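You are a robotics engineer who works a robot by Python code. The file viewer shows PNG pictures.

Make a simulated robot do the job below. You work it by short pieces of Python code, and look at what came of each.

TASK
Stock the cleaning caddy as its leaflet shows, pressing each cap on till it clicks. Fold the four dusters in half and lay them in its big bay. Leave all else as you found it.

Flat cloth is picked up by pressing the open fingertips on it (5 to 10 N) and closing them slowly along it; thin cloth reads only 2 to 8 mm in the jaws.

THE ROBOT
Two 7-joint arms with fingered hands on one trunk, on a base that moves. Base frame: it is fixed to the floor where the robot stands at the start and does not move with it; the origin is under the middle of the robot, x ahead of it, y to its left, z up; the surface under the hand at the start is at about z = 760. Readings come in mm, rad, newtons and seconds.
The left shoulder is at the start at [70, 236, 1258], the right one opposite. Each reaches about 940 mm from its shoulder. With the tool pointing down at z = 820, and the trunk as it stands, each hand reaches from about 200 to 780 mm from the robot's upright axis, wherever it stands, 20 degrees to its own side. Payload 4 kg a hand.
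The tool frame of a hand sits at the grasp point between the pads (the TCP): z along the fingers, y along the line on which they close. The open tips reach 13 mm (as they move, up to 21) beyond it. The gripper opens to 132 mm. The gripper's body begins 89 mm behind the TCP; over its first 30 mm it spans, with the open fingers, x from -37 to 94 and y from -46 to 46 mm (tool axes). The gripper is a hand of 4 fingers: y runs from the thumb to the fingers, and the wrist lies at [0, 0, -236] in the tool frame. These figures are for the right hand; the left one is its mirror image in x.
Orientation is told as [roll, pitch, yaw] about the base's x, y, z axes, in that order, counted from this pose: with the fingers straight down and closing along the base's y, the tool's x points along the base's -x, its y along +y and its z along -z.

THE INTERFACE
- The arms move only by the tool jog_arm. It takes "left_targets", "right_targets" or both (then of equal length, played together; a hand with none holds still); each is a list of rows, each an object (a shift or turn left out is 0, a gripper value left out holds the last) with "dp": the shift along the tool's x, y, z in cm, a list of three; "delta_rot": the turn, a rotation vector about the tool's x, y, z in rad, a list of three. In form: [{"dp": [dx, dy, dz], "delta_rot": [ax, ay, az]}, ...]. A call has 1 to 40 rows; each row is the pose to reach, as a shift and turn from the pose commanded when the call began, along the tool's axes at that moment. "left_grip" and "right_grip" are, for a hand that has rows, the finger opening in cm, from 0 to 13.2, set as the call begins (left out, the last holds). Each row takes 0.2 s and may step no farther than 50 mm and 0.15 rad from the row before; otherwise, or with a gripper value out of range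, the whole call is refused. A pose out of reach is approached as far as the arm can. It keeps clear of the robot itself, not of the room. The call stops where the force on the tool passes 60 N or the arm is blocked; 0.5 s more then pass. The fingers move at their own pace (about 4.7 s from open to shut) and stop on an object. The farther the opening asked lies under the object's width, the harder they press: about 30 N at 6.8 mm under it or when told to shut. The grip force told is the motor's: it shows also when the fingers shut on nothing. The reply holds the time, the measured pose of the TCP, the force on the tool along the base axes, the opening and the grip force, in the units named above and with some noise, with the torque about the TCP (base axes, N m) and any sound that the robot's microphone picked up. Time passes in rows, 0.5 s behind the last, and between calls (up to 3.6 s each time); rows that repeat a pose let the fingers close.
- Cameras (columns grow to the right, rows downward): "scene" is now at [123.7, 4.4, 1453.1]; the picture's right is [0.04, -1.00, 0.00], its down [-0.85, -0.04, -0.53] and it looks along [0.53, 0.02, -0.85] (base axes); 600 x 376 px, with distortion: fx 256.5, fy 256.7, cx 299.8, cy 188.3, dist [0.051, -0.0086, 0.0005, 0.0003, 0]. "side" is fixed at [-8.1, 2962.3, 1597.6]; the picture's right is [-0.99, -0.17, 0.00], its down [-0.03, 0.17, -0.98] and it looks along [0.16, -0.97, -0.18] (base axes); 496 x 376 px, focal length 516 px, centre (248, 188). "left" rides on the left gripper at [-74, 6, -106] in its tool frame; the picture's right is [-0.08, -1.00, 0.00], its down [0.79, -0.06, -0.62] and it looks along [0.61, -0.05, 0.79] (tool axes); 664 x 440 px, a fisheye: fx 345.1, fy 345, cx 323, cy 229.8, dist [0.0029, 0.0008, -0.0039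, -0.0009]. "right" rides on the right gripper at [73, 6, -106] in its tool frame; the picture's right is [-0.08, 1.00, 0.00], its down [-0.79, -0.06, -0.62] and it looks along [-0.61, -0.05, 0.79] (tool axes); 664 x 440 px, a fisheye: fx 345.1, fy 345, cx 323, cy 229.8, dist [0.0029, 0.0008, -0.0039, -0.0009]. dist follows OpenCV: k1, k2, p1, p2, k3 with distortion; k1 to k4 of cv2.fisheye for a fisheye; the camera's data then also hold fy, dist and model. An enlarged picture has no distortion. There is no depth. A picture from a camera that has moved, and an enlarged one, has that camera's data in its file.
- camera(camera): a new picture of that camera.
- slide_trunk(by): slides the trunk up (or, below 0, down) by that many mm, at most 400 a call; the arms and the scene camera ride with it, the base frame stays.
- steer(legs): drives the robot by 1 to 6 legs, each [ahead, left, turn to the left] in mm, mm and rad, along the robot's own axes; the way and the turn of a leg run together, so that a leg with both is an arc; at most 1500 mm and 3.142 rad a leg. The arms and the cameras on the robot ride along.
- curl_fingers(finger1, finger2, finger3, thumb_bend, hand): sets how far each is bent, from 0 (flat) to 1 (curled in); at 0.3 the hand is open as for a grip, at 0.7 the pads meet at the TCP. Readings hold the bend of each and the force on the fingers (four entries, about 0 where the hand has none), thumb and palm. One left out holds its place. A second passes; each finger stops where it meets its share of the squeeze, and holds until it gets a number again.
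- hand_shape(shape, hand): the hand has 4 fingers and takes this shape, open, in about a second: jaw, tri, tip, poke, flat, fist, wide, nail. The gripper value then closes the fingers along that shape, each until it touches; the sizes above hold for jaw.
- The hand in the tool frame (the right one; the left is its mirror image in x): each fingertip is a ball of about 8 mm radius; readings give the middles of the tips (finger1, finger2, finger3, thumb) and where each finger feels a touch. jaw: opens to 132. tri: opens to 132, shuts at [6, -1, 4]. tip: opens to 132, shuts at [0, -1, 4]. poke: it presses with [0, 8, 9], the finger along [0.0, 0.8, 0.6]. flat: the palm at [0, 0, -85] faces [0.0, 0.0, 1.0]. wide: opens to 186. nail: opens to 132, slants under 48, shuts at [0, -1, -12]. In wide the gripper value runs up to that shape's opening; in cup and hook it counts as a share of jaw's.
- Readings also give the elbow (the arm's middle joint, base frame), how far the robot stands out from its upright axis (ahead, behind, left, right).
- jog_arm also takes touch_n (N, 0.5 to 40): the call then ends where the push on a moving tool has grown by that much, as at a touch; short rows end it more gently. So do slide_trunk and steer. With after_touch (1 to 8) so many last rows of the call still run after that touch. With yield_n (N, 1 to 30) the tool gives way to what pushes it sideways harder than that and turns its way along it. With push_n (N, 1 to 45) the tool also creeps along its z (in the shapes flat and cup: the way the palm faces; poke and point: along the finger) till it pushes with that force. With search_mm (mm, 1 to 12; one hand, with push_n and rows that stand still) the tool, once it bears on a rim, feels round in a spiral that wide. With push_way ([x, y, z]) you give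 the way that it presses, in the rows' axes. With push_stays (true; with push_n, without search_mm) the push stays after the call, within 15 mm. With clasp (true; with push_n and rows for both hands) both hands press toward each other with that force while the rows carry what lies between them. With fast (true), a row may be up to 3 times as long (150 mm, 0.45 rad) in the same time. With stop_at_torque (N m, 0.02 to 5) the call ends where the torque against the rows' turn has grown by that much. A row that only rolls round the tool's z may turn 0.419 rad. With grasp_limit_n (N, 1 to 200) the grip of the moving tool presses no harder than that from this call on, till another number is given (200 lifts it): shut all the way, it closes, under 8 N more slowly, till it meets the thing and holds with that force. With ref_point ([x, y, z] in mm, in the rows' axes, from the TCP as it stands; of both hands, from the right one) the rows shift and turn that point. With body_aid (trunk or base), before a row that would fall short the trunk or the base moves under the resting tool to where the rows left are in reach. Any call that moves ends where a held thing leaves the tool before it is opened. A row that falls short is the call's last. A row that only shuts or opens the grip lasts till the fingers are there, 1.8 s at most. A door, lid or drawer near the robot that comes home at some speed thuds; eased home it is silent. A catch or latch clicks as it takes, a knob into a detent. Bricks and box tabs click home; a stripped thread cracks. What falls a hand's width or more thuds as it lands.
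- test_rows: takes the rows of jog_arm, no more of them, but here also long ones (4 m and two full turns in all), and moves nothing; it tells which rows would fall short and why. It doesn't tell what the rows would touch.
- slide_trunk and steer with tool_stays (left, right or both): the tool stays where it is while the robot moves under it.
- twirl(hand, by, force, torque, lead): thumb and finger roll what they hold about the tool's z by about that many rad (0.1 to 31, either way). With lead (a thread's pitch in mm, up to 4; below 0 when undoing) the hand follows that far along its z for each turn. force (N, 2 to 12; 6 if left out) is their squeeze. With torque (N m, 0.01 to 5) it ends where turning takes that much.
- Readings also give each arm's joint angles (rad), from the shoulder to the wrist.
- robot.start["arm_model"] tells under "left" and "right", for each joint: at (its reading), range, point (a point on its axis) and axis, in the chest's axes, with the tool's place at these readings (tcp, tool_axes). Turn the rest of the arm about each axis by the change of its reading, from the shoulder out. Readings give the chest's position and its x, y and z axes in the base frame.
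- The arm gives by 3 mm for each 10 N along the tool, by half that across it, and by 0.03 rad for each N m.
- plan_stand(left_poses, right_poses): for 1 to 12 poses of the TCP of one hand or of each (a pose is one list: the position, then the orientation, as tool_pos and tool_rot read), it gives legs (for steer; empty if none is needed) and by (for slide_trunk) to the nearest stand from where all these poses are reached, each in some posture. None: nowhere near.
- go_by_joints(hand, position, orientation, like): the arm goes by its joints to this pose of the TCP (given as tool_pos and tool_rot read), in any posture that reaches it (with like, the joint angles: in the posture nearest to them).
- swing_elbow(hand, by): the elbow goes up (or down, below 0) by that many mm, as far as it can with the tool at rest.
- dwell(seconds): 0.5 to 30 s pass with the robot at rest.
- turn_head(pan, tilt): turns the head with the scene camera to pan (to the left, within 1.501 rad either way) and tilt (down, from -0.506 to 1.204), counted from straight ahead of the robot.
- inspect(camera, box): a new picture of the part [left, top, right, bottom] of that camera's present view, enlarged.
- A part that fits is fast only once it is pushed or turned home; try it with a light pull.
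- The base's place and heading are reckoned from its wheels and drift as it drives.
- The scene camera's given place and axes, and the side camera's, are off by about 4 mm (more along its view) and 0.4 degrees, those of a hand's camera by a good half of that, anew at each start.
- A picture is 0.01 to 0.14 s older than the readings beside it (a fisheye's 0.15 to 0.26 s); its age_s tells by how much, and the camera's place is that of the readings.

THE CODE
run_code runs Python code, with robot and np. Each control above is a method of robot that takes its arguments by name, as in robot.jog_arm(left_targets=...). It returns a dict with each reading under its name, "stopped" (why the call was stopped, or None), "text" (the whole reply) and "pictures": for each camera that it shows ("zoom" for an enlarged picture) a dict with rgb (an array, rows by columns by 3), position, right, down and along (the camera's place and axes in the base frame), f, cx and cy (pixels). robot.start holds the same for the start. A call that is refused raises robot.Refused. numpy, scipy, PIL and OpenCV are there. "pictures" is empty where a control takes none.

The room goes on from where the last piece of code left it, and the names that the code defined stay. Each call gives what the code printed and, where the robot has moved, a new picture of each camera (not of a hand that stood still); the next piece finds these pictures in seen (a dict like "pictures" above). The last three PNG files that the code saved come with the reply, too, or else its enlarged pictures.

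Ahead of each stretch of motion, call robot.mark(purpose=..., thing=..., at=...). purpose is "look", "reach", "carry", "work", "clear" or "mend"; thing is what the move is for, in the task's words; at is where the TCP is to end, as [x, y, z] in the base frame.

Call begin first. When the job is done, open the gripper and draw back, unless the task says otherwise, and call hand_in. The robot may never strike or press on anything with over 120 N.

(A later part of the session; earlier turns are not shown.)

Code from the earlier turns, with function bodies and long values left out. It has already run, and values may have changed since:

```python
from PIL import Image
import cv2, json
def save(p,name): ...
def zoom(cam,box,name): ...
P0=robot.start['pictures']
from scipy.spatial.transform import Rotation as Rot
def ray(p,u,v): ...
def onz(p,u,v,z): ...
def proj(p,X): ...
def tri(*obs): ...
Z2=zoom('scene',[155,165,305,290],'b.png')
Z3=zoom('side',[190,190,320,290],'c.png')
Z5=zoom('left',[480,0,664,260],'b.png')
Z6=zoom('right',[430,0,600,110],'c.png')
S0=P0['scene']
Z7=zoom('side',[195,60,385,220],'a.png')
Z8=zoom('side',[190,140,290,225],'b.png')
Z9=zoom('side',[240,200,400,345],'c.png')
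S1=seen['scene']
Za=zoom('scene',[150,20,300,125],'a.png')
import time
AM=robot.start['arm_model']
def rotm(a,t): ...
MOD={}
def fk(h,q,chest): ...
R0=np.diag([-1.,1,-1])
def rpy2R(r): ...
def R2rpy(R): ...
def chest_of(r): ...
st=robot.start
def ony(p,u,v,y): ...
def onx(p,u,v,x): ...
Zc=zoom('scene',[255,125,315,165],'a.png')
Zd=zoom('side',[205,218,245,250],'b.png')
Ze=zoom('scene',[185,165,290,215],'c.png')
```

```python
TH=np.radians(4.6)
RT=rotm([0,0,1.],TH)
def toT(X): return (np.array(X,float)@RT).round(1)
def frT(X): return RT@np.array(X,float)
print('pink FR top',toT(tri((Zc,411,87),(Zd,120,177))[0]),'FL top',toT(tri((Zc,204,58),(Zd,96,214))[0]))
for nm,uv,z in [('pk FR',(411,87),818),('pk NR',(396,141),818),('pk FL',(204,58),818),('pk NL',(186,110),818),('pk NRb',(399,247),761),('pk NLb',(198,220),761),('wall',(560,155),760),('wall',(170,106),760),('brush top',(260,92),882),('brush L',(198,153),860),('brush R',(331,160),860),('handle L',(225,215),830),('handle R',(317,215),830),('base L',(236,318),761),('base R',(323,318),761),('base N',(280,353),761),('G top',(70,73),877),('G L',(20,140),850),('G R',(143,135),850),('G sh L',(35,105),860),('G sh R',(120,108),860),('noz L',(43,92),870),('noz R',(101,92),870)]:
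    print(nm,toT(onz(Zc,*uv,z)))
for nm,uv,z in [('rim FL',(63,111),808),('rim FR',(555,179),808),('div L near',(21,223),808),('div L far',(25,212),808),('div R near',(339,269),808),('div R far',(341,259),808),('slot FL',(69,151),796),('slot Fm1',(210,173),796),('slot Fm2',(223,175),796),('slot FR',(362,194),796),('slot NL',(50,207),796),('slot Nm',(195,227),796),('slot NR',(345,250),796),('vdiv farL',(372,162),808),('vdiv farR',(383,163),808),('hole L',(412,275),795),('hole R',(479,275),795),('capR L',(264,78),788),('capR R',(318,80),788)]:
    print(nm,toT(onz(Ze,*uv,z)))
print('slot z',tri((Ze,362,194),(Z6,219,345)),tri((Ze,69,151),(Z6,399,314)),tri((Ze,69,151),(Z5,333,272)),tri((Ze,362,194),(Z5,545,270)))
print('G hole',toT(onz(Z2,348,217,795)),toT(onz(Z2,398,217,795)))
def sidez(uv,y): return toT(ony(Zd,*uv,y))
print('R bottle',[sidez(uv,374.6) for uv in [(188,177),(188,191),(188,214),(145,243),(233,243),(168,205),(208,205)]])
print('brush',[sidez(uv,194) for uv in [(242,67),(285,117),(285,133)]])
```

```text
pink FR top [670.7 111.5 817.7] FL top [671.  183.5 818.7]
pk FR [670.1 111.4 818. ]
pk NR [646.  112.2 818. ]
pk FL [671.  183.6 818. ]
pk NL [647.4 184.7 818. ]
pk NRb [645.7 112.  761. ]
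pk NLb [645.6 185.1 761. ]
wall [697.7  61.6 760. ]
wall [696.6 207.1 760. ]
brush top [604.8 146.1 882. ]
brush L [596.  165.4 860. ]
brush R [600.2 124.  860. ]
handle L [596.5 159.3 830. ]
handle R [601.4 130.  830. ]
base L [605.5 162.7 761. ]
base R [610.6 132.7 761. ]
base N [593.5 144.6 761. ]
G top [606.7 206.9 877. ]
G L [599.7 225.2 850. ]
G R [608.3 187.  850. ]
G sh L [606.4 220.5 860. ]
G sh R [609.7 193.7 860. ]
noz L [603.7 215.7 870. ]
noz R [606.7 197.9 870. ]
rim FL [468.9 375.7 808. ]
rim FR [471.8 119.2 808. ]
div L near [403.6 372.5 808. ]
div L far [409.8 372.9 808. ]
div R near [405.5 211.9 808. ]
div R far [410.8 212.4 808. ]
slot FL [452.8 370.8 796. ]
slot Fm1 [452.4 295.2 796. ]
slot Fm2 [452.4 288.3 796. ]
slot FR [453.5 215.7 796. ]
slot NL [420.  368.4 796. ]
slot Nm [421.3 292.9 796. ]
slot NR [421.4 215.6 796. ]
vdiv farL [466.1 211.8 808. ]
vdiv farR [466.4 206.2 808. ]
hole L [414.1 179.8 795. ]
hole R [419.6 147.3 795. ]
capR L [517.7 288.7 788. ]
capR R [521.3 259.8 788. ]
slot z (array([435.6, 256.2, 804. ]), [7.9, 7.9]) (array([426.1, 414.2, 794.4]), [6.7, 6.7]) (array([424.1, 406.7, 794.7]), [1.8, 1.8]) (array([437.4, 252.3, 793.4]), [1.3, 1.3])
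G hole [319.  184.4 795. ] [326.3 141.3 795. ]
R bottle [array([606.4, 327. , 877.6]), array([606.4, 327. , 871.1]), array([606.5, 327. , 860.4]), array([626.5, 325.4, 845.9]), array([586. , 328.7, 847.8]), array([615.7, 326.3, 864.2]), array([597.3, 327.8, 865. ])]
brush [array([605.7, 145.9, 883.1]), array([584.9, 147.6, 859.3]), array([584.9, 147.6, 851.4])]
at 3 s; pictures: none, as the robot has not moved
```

```python
from scipy.optimize import least_squares
# ---- room boxes in table frame: lo, hi
BOX={'table':([100,-432,700],[697,1300,761]),'back':([697,-1000,0],[900,1500,2500]),'rwall':([-1500,-700,0],[900,-432,2500]),
'shelfU':([384,177,1170],[697,1300,1280]),'shelfL':([484,-432,1170],[697,148,1190]),'leaf':([515,-300,1190],[697,110,1480]),
'bin':([95,420,760],[376,645,878]),'caddy':([110,119,760],[473,378,808]),'gcloth':([440,420,760],[640,600,835])}
def sd_box(P,lo,hi):
    lo=np.array(lo,float);hi=np.array(hi,float);d=np.maximum(lo-P,P-hi)
    return np.linalg.norm(np.maximum(d,0),axis=1)+np.minimum(d.max(1),0)
def arm_spheres(h,q,chest):
    p,R,pts,axs=fk(h,q,chest); S=[]
    for t in np.linspace(0,1,6): S.append([*(pts[1]+(pts[3]-pts[1])*t),55-8*t])
    for t in np.linspace(0,1,7)[1:]: S.append([*(pts[3]+(pts[4]-pts[3])*t),44])
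    S.append([*pts[5],41]); S.append([*(p-R[:,2]*180),33])
    sx=1 if h=='right' else -1
    for l,r in [((0,0,-118),46),((sx*80,6,-112),20),((sx*55,6,-120),18),((-sx*40,0,-120),18)]:
        S.append([*(p+R@np.array(l,float)),r])
    return np.array(S),p,R,pts
def clear(h,q,chest,skip=()):
    S,p,R,pts=arm_spheres(h,q,chest); P=S[:,:3]@RT; out={}
    for k,(lo,hi) in BOX.items():
        if k in skip: continue
        d=sd_box(P,lo,hi)-S[:,3]; out[k]=(d.min(),int(d.argmin()))
    Pc=(S[4:,:3]-chest[0])@chest[1]
    d=sd_box(Pc,[-50,-165,-172],[128,165,100])-S[4:,3]; out['chest']=(d.min(),int(d.argmin())+4)
    return out
def worst(c,n=2): return [(k,int(v[0]),v[1]) for k,v in sorted(c.items(),key=lambda kv:kv[1][0])[:n]]
def ik(h,p,R,chest,q0,it=60,lam=3.0):
    q=np.array(q0,float); rg=MOD[h]['rng']
    for k in range(it):
        pp,RR,pts,axs=fk(h,q,chest)
        e=np.r_[p-pp,300*Rot.from_matrix(R@RR.T).as_rotvec()]
        if np.linalg.norm(e)<0.2: break
        J=np.vstack([np.cross(axs,pp-pts).T,300*axs.T])
        n=np.linalg.norm(e); e2=e*min(1,80/n)
        for _ in range(3):
            dq=J.T@np.linalg.solve(J@J.T+lam**2*np.eye(6),e2)
            bad=((q+dq<rg[:,0])&(dq<0)&(q<=rg[:,0]+1e-6))|((q+dq>rg[:,1])&(dq>0)&(q>=rg[:,1]-1e-6))
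            if not bad.any(): break
            J[:,bad]=0
        dq*=min(1,0.3/max(abs(dq).max(),1e-9))
        q=np.clip(q+dq,rg[:,0],rg[:,1])
    return q,np.linalg.norm(e)
def margin(h,q):
    rg=MOD[h]['rng']; return np.minimum(q-rg[:,0],rg[:,1]-q)
def mkchest(u,v,head_deg,dz):
    a=TH+np.radians(head_deg); return (frT([u,v,1257.8+dz]),rotm([0,0,1.],a))
def toolR(h,tilt=0,yaw=0,roll=0):
    "natural pose (camera toward robot), tilt forward about closing axis, yaw to the left, roll: tips toward left; table frame, degrees"
    B=R0 if h=='right' else rotm([0,0,1.],np.pi)@R0
    return RT@rotm([0,0,1.],np.radians(yaw))@rotm([1.,0,0],np.radians(roll))@rotm([0,1.,0],-np.radians(tilt))@B
def sols(h,p,R,chest,n=25,seed=0):
    rs=np.random.RandomState(seed); rg=MOD[h]['rng']; out=[]
    for i in range(n):
        q,e=ik(h,p,R,chest,rs.uniform(rg[:,0],rg[:,1])*0.8)
        if e<0.5: out.append(q)
    return out
def show(h,uvz,R,chest,n=25,top=4):
    L=[]
    for q in sols(h,frT(uvz),R,chest,n):
        c=clear(h,q,chest); ca=min(v[0] for k,v in c.items() if v[1]<13) if any(v[1]<13 for v in c.values()) else 99
        L.append((min(ca,60)+100*min(margin(h,q).min(),0.4),q,c))
    L.sort(key=lambda x:-x[0])
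    print(h,uvz,len(L))
    for s,q,c in L[:top]: print('   ',q.round(2),'m%.2f'%margin(h,q).min(),worst(c,3),'elbow',toT(fk(h,q,chest)[2][3]).round())
t0=time.time()
ch=mkchest(-120,100,0,-150)
show('left',[658,148,815],toolR('left',18),ch)
show('left',[437,332,830],toolR('left',18),ch)
show('left',[166,166,900],toolR('left',0),ch)
show('right',[605,146,850],toolR('right',20),ch)
show('right',[420,165,850],toolR('right',20),ch)
print(time.time()-t0)
```

```text
left [658, 148, 815] 16
    [ 1.34 -0.11 -0.46  0.39 -1.07 -1.19 -0.2 ] m0.29 [('back', 20, 17), ('shelfU', 62, 11), ('shelfL', 84, 11)] elbow [ 288.  283. 1058.]
    [ 1.26 -0.11 -0.33  0.5  -0.99 -1.33 -0.31] m0.29 [('back', 20, 17), ('shelfU', 75, 11), ('shelfL', 89, 12)] elbow [ 283.  285. 1032.]
    [ 1.36 -0.11 -0.5   0.35 -1.08 -1.14 -0.17] m0.29 [('back', 20, 17), ('shelfU', 59, 11), ('shelfL', 80, 11)] elbow [ 288.  281. 1065.]
    [ 1.09 -0.16 -0.18  0.75 -0.61 -1.54 -0.72] m0.24 [('back', 20, 17), ('shelfL', 89, 12), ('shelfU', 92, 12)] elbow [265. 274. 980.]
left [437, 332, 830] 7
    [-1.03  2.41  0.89  2.   -1.03 -0.04  1.2 ] m0.13 [('shelfU', 13, 11), ('bin', 65, 14), ('caddy', 83, 15)] elbow [ 192.  547. 1235.]
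    [-0.88  2.53  0.66  2.01 -0.83  0.02  1.26] m0.03 [('shelfU', 17, 11), ('bin', 65, 14), ('caddy', 83, 15)] elbow [ 189.  517. 1280.]
    [ 1.74  0.85 -1.72  1.96 -1.37 -0.19  1.1 ] m0.10 [('shelfU', 5, 11), ('bin', 65, 14), ('caddy', 83, 15)] elbow [ 197.  574. 1147.]
    [-1.15  2.35  1.08  1.98 -1.15 -0.09  1.16] m0.00 [('shelfU', 10, 11), ('bin', 65, 14), ('caddy', 83, 15)] elbow [ 194.  561. 1203.]
left [166, 166, 900] 2
    [ 1.99  0.4  -1.52  2.5  -1.37  0.4   2.15] m0.01 [('chest', 57, 15), ('shelfU', 88, 5), ('caddy', 163, 14)] elbow [ 248.  440. 1248.]
    [ 2.25  0.38 -1.77  2.5  -1.09  0.42  2.16] m0.01 [('chest', 58, 15), ('shelfU', 130, 5), ('caddy', 164, 14)] elbow [ 209.  436. 1314.]
right [605, 146, 850] 14
    [ 0.96 -0.3  -0.38  1.04 -0.05 -1.71 -1.04] m0.10 [('shelfL', 56, 12), ('shelfU', 61, 12), ('back', 77, 17)] elbow [233. -23. 945.]
    [ 0.96 -0.3  -0.38  1.04 -0.07 -1.71 -1.02] m0.10 [('shelfL', 56, 12), ('shelfU', 61, 12), ('back', 77, 17)] elbow [233. -24. 945.]
    [ 0.97 -0.3  -0.45  1.03  0.24 -1.71 -1.27] m0.10 [('shelfL', 56, 12), ('shelfU', 61, 12), ('back', 77, 17)] elbow [233. -20. 947.]
    [ 1.02 -0.3  -0.25  0.95 -0.65 -1.7  -0.55] m0.10 [('shelfL', 56, 12), ('shelfU', 61, 12), ('back', 77, 17)] elbow [243. -25. 962.]
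right [420, 165, 850] 4
    [ 2.18 -0.13 -2.18  1.7  -0.91  0.19  1.81] m0.27 [('shelfU', 47, 11), ('caddy', 99, 15), ('chest', 127, 4)] elbow [ 235.  -68. 1291.]
    [ 2.04 -0.05 -2.01  1.67 -1.12  0.08  1.71] m0.34 [('shelfU', 38, 11), ('caddy', 99, 15), ('shelfL', 134, 12)] elbow [ 260.  -92. 1253.]
    [ 1.86  0.01 -1.79  1.62 -1.35 -0.07  1.61] m0.11 [('shelfU', 27, 11), ('caddy', 99, 15), ('shelfL', 124, 11)] elbow [ 282. -109. 1200.]
    [ 1.84  0.01 -1.77  1.62 -1.37 -0.08  1.61] m0.10 [('shelfU', 26, 11), ('caddy', 99, 15), ('shelfL', 123, 11)] elbow [ 283. -110. 1196.]
1.6182701587677002
at 3 s; pictures: none, as the robot has not moved
```

```python
def nullv(h,q,chest):
    pp,RR,pts,axs=fk(h,q,chest); J=np.vstack([np.cross(axs,pp-pts).T,300*axs.T]); return np.linalg.svd(J)[2][-1]
def sweep(h,q,p,R,chest,step=0.15,n=25):
    out=[q]; rg=MOD[h]['rng']; n0=nullv(h,q,chest)
    for sgn in (1,-1):
        qq=q.copy(); d=n0*sgn; L=[]
        for i in range(n):
            v=nullv(h,qq,chest); v*=np.sign(v@d); d=v; q2=qq+step*v
            if (q2<rg[:,0]).any() or (q2>rg[:,1]).any(): break
            q2,e=ik(h,p,R,chest,q2,it=8)
            if e>0.6: break
            qq=q2; L.append(qq)
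        out=out+L if sgn==1 else L[::-1]+out
    return out
def armclear(h,q,chest):
    S,p,R,pts=arm_spheres(h,q,chest); S=S[:14]; P=S[:,:3]@RT
    d=min((sd_box(P,*b)-S[:,3]).min() for b in BOX.values())
    Pc=(S[4:,:3]-chest[0])@chest[1]
    return min(d,(sd_box(Pc,[-50,-165,-172],[128,165,100])-S[4:,3]).min())
SEED={'left':{'F1':[[0.7,0.0,0,1.3,0,-1.7,-1.5],[1.1,-0.1,-0.2,0.8,-0.6,-1.5,-0.7]],'F2':[[1.9,0.5,-1.7,1.8,-1.1,0,1.4]]}}
SEED['right']=SEED['left']
def best(h,uvz,R,chest,fam):
    p=frT(uvz); B=(-9,None)
    for s in SEED[h][fam]:
        q,e=ik(h,p,R,chest,s)
        if e>0.5: continue
        for qq in sweep(h,q,p,R,chest,0.2,12):
            if (fam=='F1')!=(qq[5]<-0.9): continue
            sc=min(armclear(h,qq,chest)/40,margin(h,qq).min()/0.25,2)
            if sc>B[0]: B=(sc,qq)
        break
    return B
KEY=[('left',[658,148,812],18),('left',[640,148,880],18),('left',[437,332,880],18),('right',[605,146,840],35),('right',[420,165,880],35),
('left',[607,207,835],35),('left',[606,327,880],35),('left',[326,166,885],35),('left',[166,166,885],35),('left',[505,378,783],20),('left',[166,166,915],20)]
t0=time.time()
for u in (-170,-100):
  for v in (0,120):
    for dz in (0,-100,-200):
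        ch=mkchest(u,v,0,dz); s=''
        for h,uvz,t in KEY:
            s+=' |%4.1f %4.1f'%tuple(max(best(h,uvz,toolR(h,t),ch,f)[0],-0.9) for f in ('F1','F2'))
        print('%4d %4d %4d'%(u,v,dz),s)
print(time.time()-t0)
```

```text
-170    0    0  |-0.9 -0.9 | 0.6 -0.9 | 0.7 -0.1 |-0.9 -0.9 | 0.9  0.6 | 2.0  1.7 | 1.4  0.6 | 1.1  1.1 |-0.9 -0.9 | 1.9  1.4 |-0.9 -0.9
-170    0 -100  | 1.3 -0.9 | 0.6 -0.4 |-0.9  0.1 |-0.9 -0.9 | 0.7  0.4 | 2.0  1.4 | 1.4  0.3 | 0.4  0.5 |-0.9 -0.9 | 1.1  1.1 |-0.9 -0.9
-170    0 -200  | 1.4 -0.9 | 0.6 -0.9 |-0.9  0.4 | 0.0 -0.9 | 0.3  0.4 | 0.7  0.8 | 1.1  0.0 |-0.9  0.4 |-0.9 -0.9 |-0.2  1.2 |-0.9 -0.9
-170  120    0  |-0.9 -0.9 |-0.9 -0.9 | 0.7 -0.1 | 1.4  1.4 | 1.7  1.4 | 2.0  1.3 | 1.4  0.3 | 1.3  1.2 | 0.2 -0.9 | 1.6  1.3 |-0.9  0.3
-170  120 -100  |-0.9 -0.9 | 0.6 -0.9 |-0.9  0.2 | 1.4  1.1 | 0.8  1.4 | 1.7  1.1 | 1.3  0.0 | 0.2  1.2 |-0.9 -0.9 | 0.5  1.0 |-0.9 -0.9
-170  120 -200  |-0.9 -0.9 | 0.6 -0.9 |-0.9  0.5 | 1.2  1.0 |-0.9  1.4 | 0.9  0.7 | 0.8 -0.2 |-0.9  1.0 |-0.9 -0.9 |-0.7  1.1 |-0.9  0.1
-100    0    0  | 1.5  0.5 | 0.6 -0.8 | 0.5 -0.3 | 0.6  0.4 | 1.2  0.3 | 2.0  1.3 | 1.4  0.4 | 0.3  0.3 |-0.9 -0.9 | 1.6  1.3 |-0.9 -0.9
-100    0 -100  | 1.5  0.6 | 0.6 -0.9 |-0.9 -0.0 | 0.6  0.5 | 0.5  0.3 | 0.9  0.9 | 1.2  0.0 |-0.9 -0.9 |-0.9 -0.9 | 0.6  1.1 |-0.9 -0.9
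-100    0 -200  | 0.8  0.4 | 0.2 -0.9 |-0.9  0.3 | 0.3  0.4 |-0.9  0.4 |-0.1  0.6 | 0.2 -0.4 |-0.9 -0.9 |-0.9 -0.9 |-0.9  1.1 |-0.9 -0.9
-100  120    0  | 1.1 -0.9 | 0.6 -0.9 | 0.5 -0.4 | 1.8  0.8 | 1.2  1.1 | 2.0  0.8 | 1.4  0.0 | 0.9  1.0 |-0.9 -0.9 | 1.4  1.2 |-0.9 -0.9
-100  120 -100  | 1.2  0.0 | 0.6 -0.8 |-0.9  0.0 | 1.5  0.8 | 0.3  1.2 | 1.0  0.7 | 1.0 -0.2 |-0.9  0.4 |-0.9 -0.9 | 0.4  1.0 |-0.9 -0.9
-100  120 -200  | 1.0  0.5 | 0.5 -0.9 |-0.9  0.4 | 1.1  0.9 |-0.9  1.4 | 0.2  0.6 | 0.1 -0.5 |-0.9  0.3 |-0.9 -0.9 |-0.9  0.9 |-0.9 -0.9
4.6223649978637695
at 3 s; pictures: none, as the robot has not moved
```

```python
def toolcam(h):
    sx=1 if h=='right' else -1
    p=dict(P0[h]); R=rpy2R(st[h+'_tool_rot']); t=np.array(st[h+'_tool_pos'])
    for k in ('right','down','along'): p[k]=R.T@np.array(p[k])
    p['position']=R.T@(np.array(p['position'])-t); return p
TC={h:toolcam(h) for h in ('left','right')}
for h in TC: print({k:v for k,v in TC[h].items() if k in('position','right','down','along')})
print('f1 discs',onx(TC['right'],562,203,35),onx(TC['right'],538,148,33),'thumb',onx(TC['right'],127,288,12),onx(TC['right'],133,223,10))
print(proj(TC['right'],st['right_fingertips']),proj(TC['left'],st['left_fingertips']))
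def mark(p,pts,name,scale=1,col=(0,255,255),gain=1.6,r=2):
    im=np.clip(p['rgb'].astype(float)*gain,0,255).astype(np.uint8)
    if scale!=1: im=cv2.resize(im,None,fx=scale,fy=scale,interpolation=cv2.INTER_CUBIC)
    im=np.ascontiguousarray(im)
    if len(pts):
        for u,v in proj(p,pts):
            if abs(u)<5000 and abs(v)<5000: cv2.circle(im,(int(round((u+.5)*scale-.5)),int(round((v+.5)*scale-.5))),r,col,-1)
    Image.fromarray(im).save(name)
for h,n in (('right','a.png'),('left','b.png')):
    p=dict(TC[h]); p['rgb']=robot.camera(camera=h)['pictures'][h]['rgb']
    mark(p,st[h+'_fingertips'],n,1.5,gain=2)
zoom('side',[240,85,285,130],'c.png')
```

```text
{'position': array([ -73.297,    5.937, -105.466]), 'right': array([-0.078, -0.997, -0.002]), 'down': array([ 0.786, -0.06 , -0.615]), 'along': array([ 0.613, -0.05 ,  0.789])}
{'position': array([  72.864,    5.694, -105.719]), 'right': array([-0.078,  0.997,  0.001]), 'down': array([-0.785, -0.061, -0.617]), 'along': array([-0.615, -0.049,  0.787])}
f1 discs [ 35.     54.72  -52.935] [ 33.     67.373 -21.174] thumb [ 12.    -54.116 -48.821] [ 10.    -69.584 -14.271]
[[514.449 142.917]
 [501.703 192.488]
 [491.413 236.702]
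 [147.392 215.998]] [[132.609 144.222]
 [142.273 194.306]
 [155.426 238.713]
 [497.169 219.611]]
at 3 s; pictures: a.png, b.png, c.png
```

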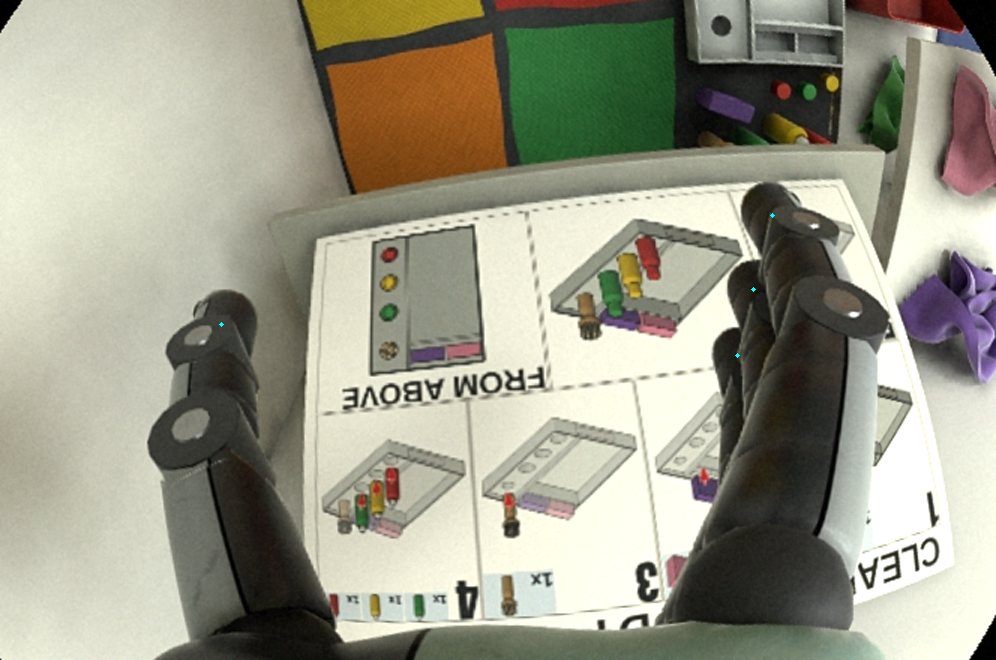

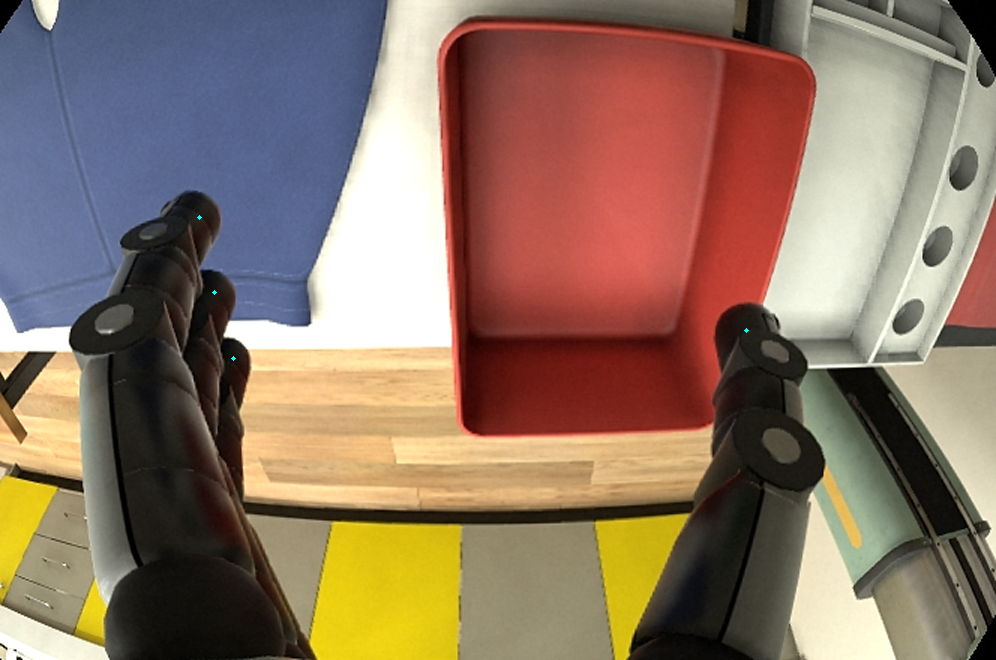

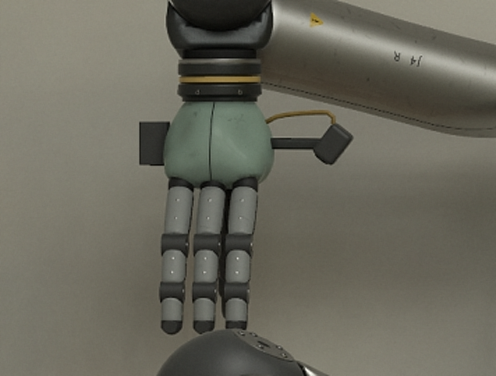

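```python
FLIP=np.diag([-1.,-1,1])
def toolRf(h,tilt=0,yaw=0,roll=0): return toolR(h,tilt,yaw,roll)@FLIP
def best2(h,uvz,R,chest,seeds):
    p=frT(uvz); B=(-0.9,None)
    for s in seeds:
        q,e=ik(h,p,R,chest,s)
        if e>0.5: continue
        for qq in sweep(h,q,p,R,chest,0.2,12):
            sc=min(armclear(h,qq,chest)/40,margin(h,qq).min()/0.25,2)
            if sc>B[0]: B=(sc,qq)
    return B
SR=[[1.7,0.3,-1.6,1.6,-0.8,0,-1.5],[1.0,0.1,-0.7,1.4,-0.3,-1.0,-2.4]]
KEYR=[([605,146,850],38,30),([420,165,890],38,45),([607,207,845],38,45),([606,327,890],38,45),([326,166,890],38,55),([166,166,890],38,75),([505,378,790],30,45),([166,166,920],30,75)]
for u in (-200,-150,-100):
  for v in (60,130,200):
    for dz in (0,-100):
        ch=mkchest(u,v,0,dz); s=''
        for uvz,t,y in KEYR: s+=' %4.1f'%best2('right',uvz,toolRf('right',t,y),ch,SR)[0]
        s+=' |'
        for uvz,t,y in [([654,148,822],18,0),([640,148,860],18,0),([433,332,888],18,0),([433,252,888],18,0)]: s+=' %4.1f'%best(h:='left',uvz,toolR('left',t,y),ch,'F1')[0]
        print('%4d %4d %4d'%(u,v,dz),s)
ch=mkchest(-130,100,0,0)
for uvz,t,y in KEYR:
    sc,q=best2('right',uvz,toolRf('right',t,y),ch,SR); print(uvz,round(sc,1),q, None if q is None else toT(fk('right',q,ch)[2][3]))
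```

```text
-200   60    0   0.6  1.7 -0.9 -0.9  1.5  0.8 -0.9  1.3 | -9.0 -9.0  0.5  0.5
-200   60 -100   1.1  2.0 -0.9 -0.9  2.0  0.9 -0.9  1.1 | -9.0 -9.0 -9.0 -9.0
-200  130    0   1.2  1.3 -0.9 -0.9  0.9  0.2 -0.9  0.8 | -9.0 -9.0  0.5  0.5
-200  130 -100   1.2  1.8  1.0 -0.9  1.6  0.4 -0.9  0.6 | -9.0 -9.0 -9.0 -9.0
-200  200    0   1.2  1.0  0.8 -0.9  0.6 -0.9 -0.9  0.3 | -9.0 -9.0  0.5  0.5
-200  200 -100   1.2  1.4  1.1  0.1  1.1  0.1  0.6  0.2 | -9.0 -9.0 -9.0  0.0
-150   60    0   1.0  1.9  0.7 -0.9  1.5  0.9 -0.9  1.0 | -9.0  1.0  0.5  0.5
-150   60 -100   1.1  2.0  1.1 -0.9  1.8  0.4 -0.9  0.6 |  1.3  1.1 -9.0 -9.0
-150  130    0   1.0  1.5  0.9 -0.3  1.2  0.1 -0.9  0.4 | -9.0  0.3  0.5  0.5
-150  130 -100   1.0  2.0  1.1 -0.1  1.3 -0.9  0.1 -0.9 |  0.5  0.8 -9.0 -9.0
-150  200    0   1.0  1.1  0.9 -0.5  0.5 -0.9  0.8 -0.9 | -9.0 -9.0  0.5  0.5
-150  200 -100   1.0  1.6  1.0 -0.3  0.9 -0.9  1.1 -0.9 | -9.0 -9.0 -9.0 -9.0
-100   60    0   0.7  2.0  0.6 -0.9  1.6  0.5 -0.9  0.6 |  1.5  1.1  0.4  0.4
-100   60 -100   0.9  2.0  0.8 -0.2  1.3 -0.9 -0.9  0.2 |  1.4  1.1 -9.0 -9.0
-100  130    0   0.8  1.6  0.6 -0.3  1.1 -0.9  0.3 -0.9 |  1.0  1.0  0.4  0.4
-100  130 -100   0.8  1.7  0.7 -0.3  0.7 -0.9  0.6 -0.9 |  1.1  0.9 -9.0 -9.0
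-100  200    0   0.8  1.1  0.5 -0.3  0.5 -0.9  0.6 -0.9 | -9.0  0.5  0.3  0.4
-100  200 -100   0.9  1.4  0.7 -0.3  0.4 -0.9  1.1 -0.9 |  0.5  0.6 -9.0 -9.0
[605, 146, 850] 0.9 [ 1.616  0.046 -2.295  1.147 -0.404 -0.114 -2.417] [ 285.1 -129.2 1254.1]
[420, 165, 890] 1.7 [ 1.667  0.33  -2.086  1.864 -0.538 -0.453 -2.568] [ 273.8 -223.6 1275.9]
[607, 207, 845] 0.8 [ 1.555 -0.071 -2.325  0.925 -0.302  0.12  -2.616] [ 281.   -89.5 1232.1]
[606, 327, 890] -0.9 None None
[326, 166, 890] 1.5 [ 1.732  0.346 -2.192  2.11  -0.433 -0.534 -2.624] [ 270.4 -230.6 1294.8]
[166, 166, 890] 0.4 [ 1.677  0.352 -2.244  2.412 -0.343 -0.669 -2.895] [ 271.1 -233.7 1274.9]
[505, 378, 790] -0.9 None None
[166, 166, 920] 0.4 [ 1.192  0.377 -1.473  2.403 -1.344 -0.582 -2.605] [ 248.7 -235.4 1137.8]
at 3 s; pictures: none, as the robot has not moved
```

```python
SL1=[[0.7,0.0,0,1.3,0,-1.7,-1.5],[0.3,0.4,-0.5,2.0,-0.3,-1.6,-1.2],[1.1,-0.1,-0.2,0.8,-0.6,-1.5,-0.7],[0.8,0.8,-1.2,2.0,-1.0,-0.9,0.5]]
def best3(h,uvz,R,chest,seeds):
    p=frT(uvz); B=(-0.9,None)
    for s in seeds:
        q,e=ik(h,p,R,chest,s)
        if e>0.5: continue
        for qq in sweep(h,q,p,R,chest,0.2,12):
            sc=min(armclear(h,qq,chest)/40,margin(h,qq)[:6].min()/0.25,2)
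            if sc>B[0]: B=(sc,qq)
    return B
for tilt in (20,35):
  KEYL=[([607,207,845],0),([606,327,880],0),([505,378,790],0),([326,166,890],-20),([246,166,890],-30),([166,166,890],-40),([166,166,920],-40)]
  for u in (-280,-220,-160):
    for v in (0,100):
      for dz in (80,0,-100):
        ch=mkchest(u,v,0,dz); s=''
        for uvz,y in KEYL:
            sc,q=best3('left',uvz,toolR('left',tilt,y),ch,SL1); s+=' %4.1f(%4.1f)'%(sc,0 if q is None else q[5])
        print(tilt,'%4d %4d %4d'%(u,v,dz),s)
```

```text
20 -280    0   80  -0.9( 0.0) -0.9( 0.0) -0.9( 0.0)  2.0(-0.4)  2.0(-0.4)  1.6(-0.5)  1.4(-0.5)
20 -280    0    0  -0.9( 0.0) -0.9( 0.0)  1.9(-1.1)  2.0(-0.2)  1.9(-0.3)  1.1(-0.4)  0.9(-0.3)
20 -280    0 -100  -0.9( 0.0) -0.9( 0.0)  2.0(-1.4)  1.7(-0.0)  1.7(-0.1)  0.7(-0.1)  0.6(-0.0)
20 -280  100   80  -0.9( 0.0) -0.9( 0.0) -0.9( 0.0)  2.0(-0.3)  2.0(-0.4)  1.9(-0.6)  1.6(-0.5)
20 -280  100    0  -0.9( 0.0) -0.9( 0.0)  2.0(-1.2)  2.0(-0.2)  2.0(-0.3)  1.3(-0.4)  1.2(-0.3)
20 -280  100 -100  -0.9( 0.0) -0.9( 0.0)  2.0(-1.2)  1.9( 0.0)  1.9(-0.0)  0.9(-0.1)  0.9(-0.0)
20 -220    0   80  -0.9( 0.0) -0.9( 0.0)  2.0(-1.1)  2.0(-0.4)  1.8(-0.6)  1.0(-0.7)  0.7(-0.6)
20 -220    0    0   0.9(-1.1)  0.4(-1.2)  2.0(-1.3)  1.9(-0.3)  1.2(-0.4)  0.3(-0.5)  0.1(-0.4)
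20 -220    0 -100   1.5(-1.4)  0.7(-1.5)  1.8(-1.5)  1.8(-0.1)  0.8(-0.1) -0.9( 0.0) -0.9( 0.0)
20 -220  100   80  -0.9( 0.0) -0.9( 0.0)  2.0(-1.1)  2.0(-0.4)  2.0(-0.5)  1.2(-0.7)  1.0(-0.6)
20 -220  100    0  -0.9( 0.0)  0.6(-1.3)  2.0(-1.3)  1.9(-0.3)  1.5(-0.4)  0.6(-0.5)  0.5(-0.4)
20 -220  100 -100   1.3(-1.2)  0.7(-1.5)  1.4(-1.6)  1.8(-0.1)  1.1(-0.1)  0.2(-0.2)  0.1(-0.1)
20 -160    0   80   1.2(-1.2)  0.7(-1.3)  2.0(-1.2)  1.9(-0.5)  1.1(-0.7)  0.4(-1.7)  0.1(-0.7)
20 -160    0    0   1.5(-1.4)  0.7(-1.4)  2.0(-1.4)  1.4(-0.4)  0.5(-0.5) -0.9( 0.0) -0.9( 0.0)
20 -160    0 -100   1.5(-1.6)  0.7(-1.6)  1.0(-1.7)  1.1(-0.2)  0.0(-0.2) -0.9( 0.0) -0.9( 0.0)
20 -160  100   80   1.0(-1.1)  0.7(-1.3)  2.0(-1.2)  1.9(-0.5)  1.4(-0.7)  0.7(-0.8)  0.4(-0.8)
20 -160  100    0   1.5(-1.3)  0.7(-1.4)  1.6(-1.5)  1.7(-0.3)  0.8(-0.5) -0.9( 0.0) -0.9( 0.0)
20 -160  100 -100   1.5(-1.5)  0.7(-1.7)  0.9(-0.3)  1.4(-0.1)  0.4(-0.2) -0.9( 0.0) -0.9( 0.0)
35 -280    0   80  -0.9( 0.0) -0.9( 0.0)  1.1(-0.1)  2.0(-0.9)  2.0(-0.6)  1.4(-0.7)  1.1(-0.7)
35 -280    0    0  -0.9( 0.0) -0.9( 0.0)  1.1(-0.8)  2.0(-0.6)  1.5(-0.6)  0.7(-0.6)  0.5(-0.6)
35 -280    0 -100   1.8(-1.0)  1.4(-1.1)  1.1(-1.1)  2.0(-0.4)  1.1(-0.4)  0.2(-0.4)  0.1(-0.3)
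35 -280  100   80  -0.9( 0.0) -0.9( 0.0)  1.1(-0.6)  2.0(-1.2)  2.0(-1.0)  1.5(-1.0)  1.3(-0.9)
35 -280  100    0  -0.9( 0.0)  0.8(-0.8)  1.1(-0.9)  2.0(-0.6)  1.7(-0.7)  0.9(-0.8)  0.7(-0.7)
35 -280  100 -100   1.1(-1.0)  1.4(-1.1)  1.1(-0.9)  2.0(-0.4)  1.2(-0.5)  0.3(-0.5)  0.2(-0.4)
35 -220    0   80   1.7(-0.8)  1.2(-0.9)  1.1(-0.6)  2.0(-0.9)  1.5(-0.9)  0.8(-0.8)  0.5(-0.8)
35 -220    0    0   2.0(-1.0)  1.4(-1.1)  1.1(-0.9)  1.7(-0.7)  0.8(-1.8)  0.1(-0.7) -0.9( 0.0)
35 -220    0 -100   2.0(-1.2)  1.4(-1.4)  1.1(-0.8)  1.2(-0.5)  0.3(-0.5) -0.9( 0.0) -0.9( 0.0)
35 -220  100   80   1.3(-0.7)  1.3(-0.9)  1.1(-0.8)  2.0(-1.3)  1.6(-1.2)  1.0(-1.1)  0.7(-1.0)
35 -220  100    0   1.8(-1.0)  1.4(-1.1)  1.1(-1.0)  1.9(-0.7)  1.0(-0.9)  0.2(-0.9) -0.9( 0.0)
35 -220  100 -100   2.0(-1.1)  1.4(-1.4)  1.1(-0.9)  1.5(-0.5)  0.5(-0.5) -0.9( 0.0) -0.9( 0.0)
35 -160    0   80   2.0(-1.0)  1.4(-1.1)  1.1(-0.7)  1.6(-1.1)  0.9(-1.0)  0.3(-0.8)  0.0(-0.8)
35 -160    0    0   2.0(-1.2)  1.4(-1.3)  1.1(-1.2)  0.9(-0.8)  0.1(-0.8) -0.9( 0.0) -0.9( 0.0)
35 -160    0 -100   2.0(-1.3)  1.4(-1.4)  1.1(-0.7)  0.4(-0.5) -0.9( 0.0) -0.9( 0.0) -0.9( 0.0)
35 -160  100   80   1.9(-1.0)  1.4(-1.1)  1.1(-1.0)  1.8(-1.1)  1.0(-1.2)  0.4(-1.2)  0.2(-1.2)
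35 -160  100    0   2.0(-1.2)  1.4(-1.3)  1.1(-0.9)  1.2(-1.6)  0.4(-1.0) -0.9( 0.0) -0.9( 0.0)
35 -160  100 -100   1.6(-1.2)  1.4(-1.5)  1.1(-0.9)  0.7(-0.5) -0.9( 0.0) -0.9( 0.0) -0.9( 0.0)
at 3 s; pictures: none, as the robot has not moved
```

```python
SR2=SR+[[0.7,0.0,0,1.3,0,-1.7,1.5],[1.2,-0.2,-1.0,0.9,-0.3,-0.8,-2.6]]
for u in (-220,-180,-140):
  for v in (80,140):
    for dz in (0,-50,-100):
        ch=mkchest(u,v,0,dz); s=''
        for uvz,t,y in [([598,140,850],40,30),([412,158,895],40,45),([600,202,845],40,40),([576,261,860],40,40),([320,160,895],40,50),([240,160,895],40,60)]: s+=' %4.1f'%best3('right',uvz,toolRf('right',t,y),ch,SR2)[0]
        s+=' |'
        for uvz,t,y in [([652,148,818],30,3),([630,140,880],30,0),([431,332,885],30,0),([431,252,885],30,0),([600,327,860],35,0),([166,166,890],35,-40)]:
            sc,q=best3('left',uvz,toolR('left',t,y),ch,SL1); s+=' %4.1f(%4.1f)'%(sc,0 if q is None else q[5])
        print('%4d %4d %4d'%(u,v,dz),s)
```

```text
-220   80    0   1.0  2.0 -0.9 -0.9  2.0  1.8 | -0.9( 0.0) -0.9( 0.0)  1.7(-1.6)  1.7(-1.6)  1.9(-1.1)  0.2(-0.9)
-220   80  -50   1.3  2.0 -0.9 -0.9  2.0  1.6 | -0.9( 0.0)  1.0(-1.1)  1.3(-1.7)  1.3(-1.7)  1.9(-1.2) -0.9( 0.0)
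-220   80 -100   1.5  2.0  0.4  0.1  2.0  1.4 | -0.9( 0.0)  1.1(-1.2)  1.3(-0.2)  1.3(-0.2)  1.7(-1.4) -0.9( 0.0)
-220  140    0   1.7  2.0  0.5  0.5  2.0  1.4 | -0.9( 0.0) -0.9( 0.0)  1.7(-1.6)  1.7(-1.6)  1.9(-1.1)  0.4(-0.9)
-220  140  -50   1.8  2.0  1.2  0.9  2.0  1.3 | -0.9( 0.0) -0.9( 0.0)  1.2(-1.7)  1.2(-1.7)  1.9(-1.2)  0.1(-0.8)
-220  140 -100   1.9  2.0  1.4  1.1  1.9  1.1 | -0.9( 0.0)  0.4(-1.1)  1.3(-0.2)  1.3(-0.2)  1.7(-1.2) -0.9( 0.0)
-180   80    0   1.7  2.0  0.9  0.5  2.0  1.4 | -0.9( 0.0)  1.1(-1.2)  1.6(-1.6)  1.6(-1.6)  1.9(-1.2) -0.9( 0.0)
-180   80  -50   1.8  2.0  1.2  0.8  1.9  1.2 |  1.3(-0.9)  1.1(-1.3)  1.1(-0.4)  1.1(-1.7)  1.7(-1.3) -0.9( 0.0)
-180   80 -100   1.7  2.0  1.3  0.9  1.7  1.0 |  1.4(-1.0)  1.1(-1.4)  1.2(-0.3)  1.2(-0.3)  1.5(-1.4) -0.9( 0.0)
-180  140    0   2.0  2.0  1.6  1.4  1.8  1.0 | -0.9( 0.0)  0.9(-1.1)  1.5(-1.6)  1.5(-1.6)  1.9(-1.2)  0.0(-1.0)
-180  140  -50   2.0  2.0  1.7  1.4  1.6  0.8 | -0.9( 0.0)  1.0(-1.2)  1.1(-0.3)  1.0(-0.3)  1.7(-1.2) -0.9( 0.0)
-180  140 -100   2.0  2.0  1.7  1.5  1.4  0.6 |  0.8(-1.0)  1.0(-1.3)  1.2(-0.3)  1.2(-0.2)  1.3(-1.2) -0.9( 0.0)
-140   80    0   2.0  2.0  1.5  1.2  1.8  1.1 |  1.7(-1.0)  1.1(-1.3)  1.5(-1.6)  1.5(-1.6)  1.8(-1.3) -0.9( 0.0)
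-140   80  -50   1.9  2.0  1.6  1.2  1.5  0.8 |  1.8(-1.0)  1.1(-1.4)  0.9(-0.4)  0.9(-0.4)  1.6(-1.4) -0.9( 0.0)
-140   80 -100   1.8  2.0  1.6  1.2  1.3  0.5 |  1.8(-1.1)  1.1(-1.6)  1.1(-0.3)  1.1(-0.3)  1.3(-1.5) -0.9( 0.0)
-140  140    0   2.0  2.0  1.9  1.6  1.4  0.7 |  1.1(-0.9)  1.1(-1.3)  1.4(-1.7)  1.3(-1.7)  1.8(-1.2) -0.9( 0.0)
-140  140  -50   2.0  2.0  1.9  1.6  1.1  0.4 |  1.3(-1.0)  1.1(-1.4)  0.9(-0.4)  1.0(-0.4)  1.4(-1.2) -0.9( 0.0)
-140  140 -100   1.7  1.9  1.8  1.6  0.9  0.1 |  1.3(-1.0)  1.1(-1.4)  1.1(-0.3)  1.2(-0.3)  1.1(-1.5) -0.9( 0.0)
at 3 s; pictures: none, as the robot has not moved
```

```python
def fingers_sph(h,p,R,gap=132):
    S=[]
    y=gap/2+8
    for x,s in ((23,1),(0,1),(-23,1),(0,-1)):
        for t in (0.3,0.65,1): S.append([*(p+R@np.array([x,s*(33+(y-33)*t),-95+t*103])),11])
    return np.array(S)
def fullclear(h,q,chest,gap=132,skip=()):
    S,p,R,pts=arm_spheres(h,q,chest); S=np.vstack([S,fingers_sph(h,p,R,gap)]); P=S[:,:3]@RT; out={}
    for k,b in BOX.items():
        if k in skip: continue
        d=sd_box(P,*b)-S[:,3]; out[k]=(d.min(),int(d.argmin()))
    Pc=(S[4:,:3]-chest[0])@chest[1]
    d=sd_box(Pc,[-50,-165,-172],[128,165,100])-S[4:,3]; out['chest']=(d.min(),int(d.argmin())+4)
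    d=sd_box(Pc,[-40,-80,100],[150,80,300])-S[4:,3]; out['head']=(d.min(),int(d.argmin())+4)
    return out
def jpath(h,q0,q1,chest,n=13,pr=True,gap=132):
    q0=np.array(q0);q1=np.array(q1);a=fk(h,q0,chest)[0];b=fk(h,q1,chest)[0];W=999;D=0;zmin=9e9
    for t in np.linspace(0,1,n):
        q=q0+(q1-q0)*t;p,R,pts,_=fk(h,q,chest);c=fullclear(h,q,chest,gap)
        s=np.clip((p-a)@(b-a)/((b-a)@(b-a)),0,1);d=np.linalg.norm(p-a-s*(b-a));D=max(D,d);zmin=min(zmin,p[2]);W=min(W,worst(c)[0][1])
        if pr: print('  ',toT(p).round(),'dev %d'%d,'z',(R[:,2]@RT).round(2),'elb',toT(pts[3]).round(),worst(c))
    return W,round(D),round(min(a[2],b[2])-zmin)
chA=mkchest(-145,100,0,0)
qL0=np.array(st['left_joint angles']);qR0=np.array(st['right_joint angles'])
for uvz in ([430,230,930],[380,300,980],[300,400,1000]):
    p=frT(uvz);R=toolR('left',30,-15)
    q,e=ik('left',p,R,chA,[0.7,0.0,0,1.3,0,-1.7,-1.5]); print(uvz,e)
    for qq in sweep('left',q,p,R,chA,0.35,12): print(qq.round(2),jpath('left',qL0,qq,chA,pr=False),int(armclear('left',qq,chA)))
for uvz in ([450,20,960],):
    p=frT(uvz);R=toolRf('right',40,30)
    q,e=ik('right',p,R,chA,SR[0]); print(uvz,e)
    for qq in sweep('right',q,p,R,chA,0.35,12): print(qq.round(2),jpath('right',qR0,qq,chA,pr=False),int(armclear('right',qq,chA)))
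```

```text
[430, 230, 930] 0.10293761129734237
[ 0.47  0.29 -0.71  1.97  1.27 -1.88 -2.3 ] (-81, 510, 0) 35
[ 0.38  0.21 -0.57  2.    1.01 -1.82 -2.19] (-93, 498, 0) 33
[ 0.31  0.13 -0.45  2.03  0.74 -1.79 -2.05] (-97, 493, 0) 35
[ 0.25  0.05 -0.33  2.04  0.46 -1.77 -1.91] (-87, 490, 0) 35
[ 0.22 -0.04 -0.22  2.05  0.17 -1.75 -1.77] (-77, 490, 0) 35
[ 0.2  -0.12 -0.11  2.05 -0.11 -1.75 -1.62] (-68, 492, 0) 35
[ 0.21 -0.21  0.    2.04 -0.39 -1.76 -1.48] (-68, 493, 0) 35
[ 0.23 -0.31  0.12  2.03 -0.67 -1.78 -1.34] (-72, 494, 0) 35
[380, 300, 980] 0.005311934673289608
[ 0.26  0.24 -0.29  2.27  0.71 -2.   -2.1 ] (-63, 468, 0) 37
[ 0.21  0.09 -0.16  2.27  0.44 -1.98 -2.03] (-65, 453, 0) 56
[ 0.19 -0.06 -0.02  2.28  0.17 -1.97 -1.95] (-62, 442, 0) 60
[ 0.2  -0.21  0.11  2.28 -0.11 -1.97 -1.87] (-58, 433, 0) 42
[ 0.23 -0.36  0.25  2.28 -0.38 -1.98 -1.79] (-65, 426, 0) 31
[300, 400, 1000] 69.32322704133175
[-0.05 -0.2   0.25  2.51  0.2  -2.01 -2.36] (-41, 332, 0) 55
[450, 20, 960] 0.004647158009681903
[ 2.09  0.48 -2.46  2.04 -0.37 -0.38 -2.32] (-16, 179, 0) 104
[ 1.95  0.61 -2.25  2.03 -0.53 -0.41 -2.41] (-17, 187, 0) 69
[ 1.78  0.7  -2.02  2.02 -0.68 -0.45 -2.5 ] (-21, 199, 0) 46
[ 1.59  0.75 -1.78  2.01 -0.82 -0.5  -2.58] (-35, 214, 0) 33
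[ 1.4   0.77 -1.53  2.   -0.94 -0.55 -2.65] (-49, 232, 0) 29
[ 1.21  0.75 -1.28  1.99 -1.07 -0.6  -2.72] (-65, 253, 0) 33
[ 1.03  0.7  -1.04  1.97 -1.2  -0.67 -2.79] (-59, 276, 0) 45
[ 0.87  0.61 -0.81  1.96 -1.34 -0.75 -2.85] (-63, 304, 0) 67
at 3 s; pictures: none, as the robot has not moved
```

```python
from scipy.optimize import minimize
def seg_eval(h,q0,q1,chest,n=7,gap=132):
    a=fk(h,q0,chest)[0];b=fk(h,q1,chest)[0];pen=0;L=0;pp=a
    for t in np.linspace(0,1,n)[1:]:
        q=q0+(q1-q0)*t;p=fk(h,q,chest)[0];c=fullclear(h,q,chest,gap)
        s=np.clip((p-a)@(b-a)/((b-a)@(b-a)+1e-6),0,1);d=np.linalg.norm(p-a-s*(b-a))
        pen+=sum(max(0,55-v[0])**2 for k,v in c.items())+max(0,d-150)**2+max(0,min(a[2],b[2])-p[2]-25)**2
        L+=np.linalg.norm(p-pp);pp=p
    return pen,L
def via_opt(h,q0,q1,chest,nv=1,tries=4,seed=0):
    rs=np.random.RandomState(seed);rg=MOD[h]['rng'];res=[]
    def f(x):
        Q=[q0,*x.reshape(nv,7),q1];s=0
        for a,b in zip(Q[:-1],Q[1:]):
            pen,L=seg_eval(h,a,b,chest); s+=pen*0.3+L*0.5+100*np.linalg.norm(b-a)
        return s
    for i in range(tries):
        x0=np.concatenate([np.clip(q0+(q1-q0)*(k+1)/(nv+1)+rs.randn(7)*0.5*(i>0),rg[:,0]+.1,rg[:,1]-.1) for k in range(nv)])
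        r=minimize(f,x0,method='L-BFGS-B',bounds=[(a+.08,b-.08) for a,b in rg]*nv,options=dict(maxiter=30,eps=1e-3))
        res.append((r.fun,r.x.reshape(nv,7)))
    res.sort(key=lambda x:x[0]);return res
t0=time.time()
pL=frT([450,215,915]);RL=toolR('left',30,-17)
qL1,e=ik('left',pL,RL,chA,[0.3,0.13,-0.45,2.0,0.3,-1.75,-1.8]);print(qL1,e,armclear('left',qL1,chA))
res=via_opt('left',qL0,qL1,chA,1,4)
for f,x in res: print(round(f),x,jpath('left',qL0,x[0],chA,pr=False),jpath('left',x[0],qL1,chA,pr=False))
print(time.time()-t0)
x=res[0][1][0]; jpath('left',qL0,x,chA,7); jpath('left',x,qL1,chA,7)
```

```text
[ 0.261 -0.036 -0.278  1.951  0.353 -1.698 -1.917] 0.0955355403139335 27.90906189507659
1251 [[-0.109 -0.147  0.544  2.433  1.379 -0.586 -2.136]] (54, 152, 0) (27, 151, 0)
1277 [[-0.144  0.027  0.663  2.433  1.271 -0.795 -2.177]] (33, 140, 7) (27, 142, 0)
7674 [[ 2.276 -0.321  1.161  1.759  1.125 -0.725 -1.368]] (12, 131, 0) (-70, 174, 0)
14325 [[ 1.227  0.048  0.615  1.918  0.97  -0.785 -1.871]] (55, 187, 0) (-83, 184, 0)
12.161272525787354
   [ 114.  707. 1012.] dev 0 z [ 0.01 -0.   -1.  ] elb [ 217.  451. 1401.] [('bin', 115, 29), ('shelfU', 159, 5)]
   [  34.  750. 1019.] dev 58 z [-0.25  0.24 -0.94] elb [ 255.  429. 1296.] [('shelfU', 83, 5), ('bin', 124, 29)]
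   [  -8.  784. 1053.] dev 121 z [-0.43  0.48 -0.76] elb [ 254.  406. 1181.] [('shelfU', 83, 5), ('bin', 182, 29)]
   [  -6.  802. 1086.] dev 151 z [-0.48  0.69 -0.54] elb [ 213.  381. 1072.] [('shelfU', 149, 6), ('bin', 151, 5)]
   [  25.  800. 1091.] dev 140 z [-0.38  0.85 -0.35] elb [135. 354. 984.] [('bin', 77, 5), ('chest', 97, 4)]
   [  61.  774. 1054.] dev 87 z [-0.2   0.94 -0.29] elb [ 30. 328. 927.] [('chest', 66, 4), ('bin', 70, 6)]
   [ 71. 724. 982.] dev 0 z [-0.02  0.93 -0.38] elb [-88. 300. 912.] [('bin', 54, 15), ('chest', 64, 4)]
   [ 71. 724. 982.] dev 0 z [-0.02  0.93 -0.38] elb [-88. 300. 912.] [('bin', 54, 15), ('chest', 64, 4)]
   [213. 686. 972.] dev 91 z [ 0.33  0.83 -0.44] elb [-65. 302. 911.] [('bin', 54, 15), ('chest', 65, 4)]
   [334. 608. 967.] dev 142 z [ 0.6   0.63 -0.5 ] elb [-42. 305. 913.] [('bin', 57, 29), ('chest', 64, 4)]
   [420. 504. 962.] dev 150 z [ 0.75  0.36 -0.56] elb [-20. 307. 916.] [('bin', 53, 29), ('chest', 63, 4)]
   [465. 392. 954.] dev 120 z [ 0.76  0.1  -0.65] elb [  1. 309. 920.] [('chest', 61, 4), ('shelfU', 75, 12)]
   [472. 290. 938.] dev 65 z [ 0.65 -0.09 -0.75] elb [ 22. 311. 925.] [('shelfU', 45, 12), ('chest', 59, 4)]
   [450. 215. 915.] dev 0 z [ 0.48 -0.15 -0.87] elb [ 41. 314. 932.] [('shelfU', 27, 12), ('chest', 60, 4)]
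at 3 s; pictures: none, as the robot has not moved
```

```python
LAST={'r':robot.start}
def brief(r,hs=('left','right')):
    LAST['r']=r
    s='t=%.1f stopped=%s base=%s'%(r['t'],r['stopped'],r['robot x, y, heading'])
    for h in hs:
        s+='\n %s T%s rot%s F%s gap %.1f gf %.1f q%s'%(h,toT(r[h+'_tool_pos']),np.array(r[h+'_tool_rot']),np.array(r[h+'_ft_force']),r[h+'_finger_gap'],r[h+'_gripper_force'],np.array(r[h+'_joint angles']).round(2))
    extra=[l for l in r['text'].split('\n') if not l.startswith(('t:','left_','right_','trunk travel','robot x','stands out','chest ','head pan'))]
    print(s, extra if extra else '')
robot.mark(purpose='reach',thing='sponges and brush',at=frT([420,215,900]).tolist())
r=robot.steer(legs=[[-148.4,94.2,0.076]]); brief(r)
r=robot.turn_head(pan=0.08,tilt=0.85); brief(r,())
print(r['chest position'],r['chest axes'])
```

```text
t=4.8 stopped=None base=[-150.6, 92.7, 0.08]
 left T[ 122.7  708.3 1008.9] rot[-0.007 -0.005  0.07 ] F[ 0.  -0.2 -0.4] gap 132.0 gf 0.0 q[ 2.02  0.25  1.63  1.98  1.24  0.33 -2.28]
 right T[ 304.5  -37.7 1435.9] rot[ 0.005 -0.002  0.08 ] F[-0.5 -0.4 -0.4] gap 132.0 gf 0.1 q[ 2.8   0.29 -2.54  1.27  1.23  2.02 -3.  ] 
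t=5.9 stopped=None base=[-150.5, 92.6, 0.08] 
[-149.4, 90.7, 1257.5] [[0.9972, 0.0746, -0.0028], [-0.0746, 0.9972, -0.0011], [0.0027, 0.0013, 1.0]]
at 6 s; pictures: scene, right, left, side
```

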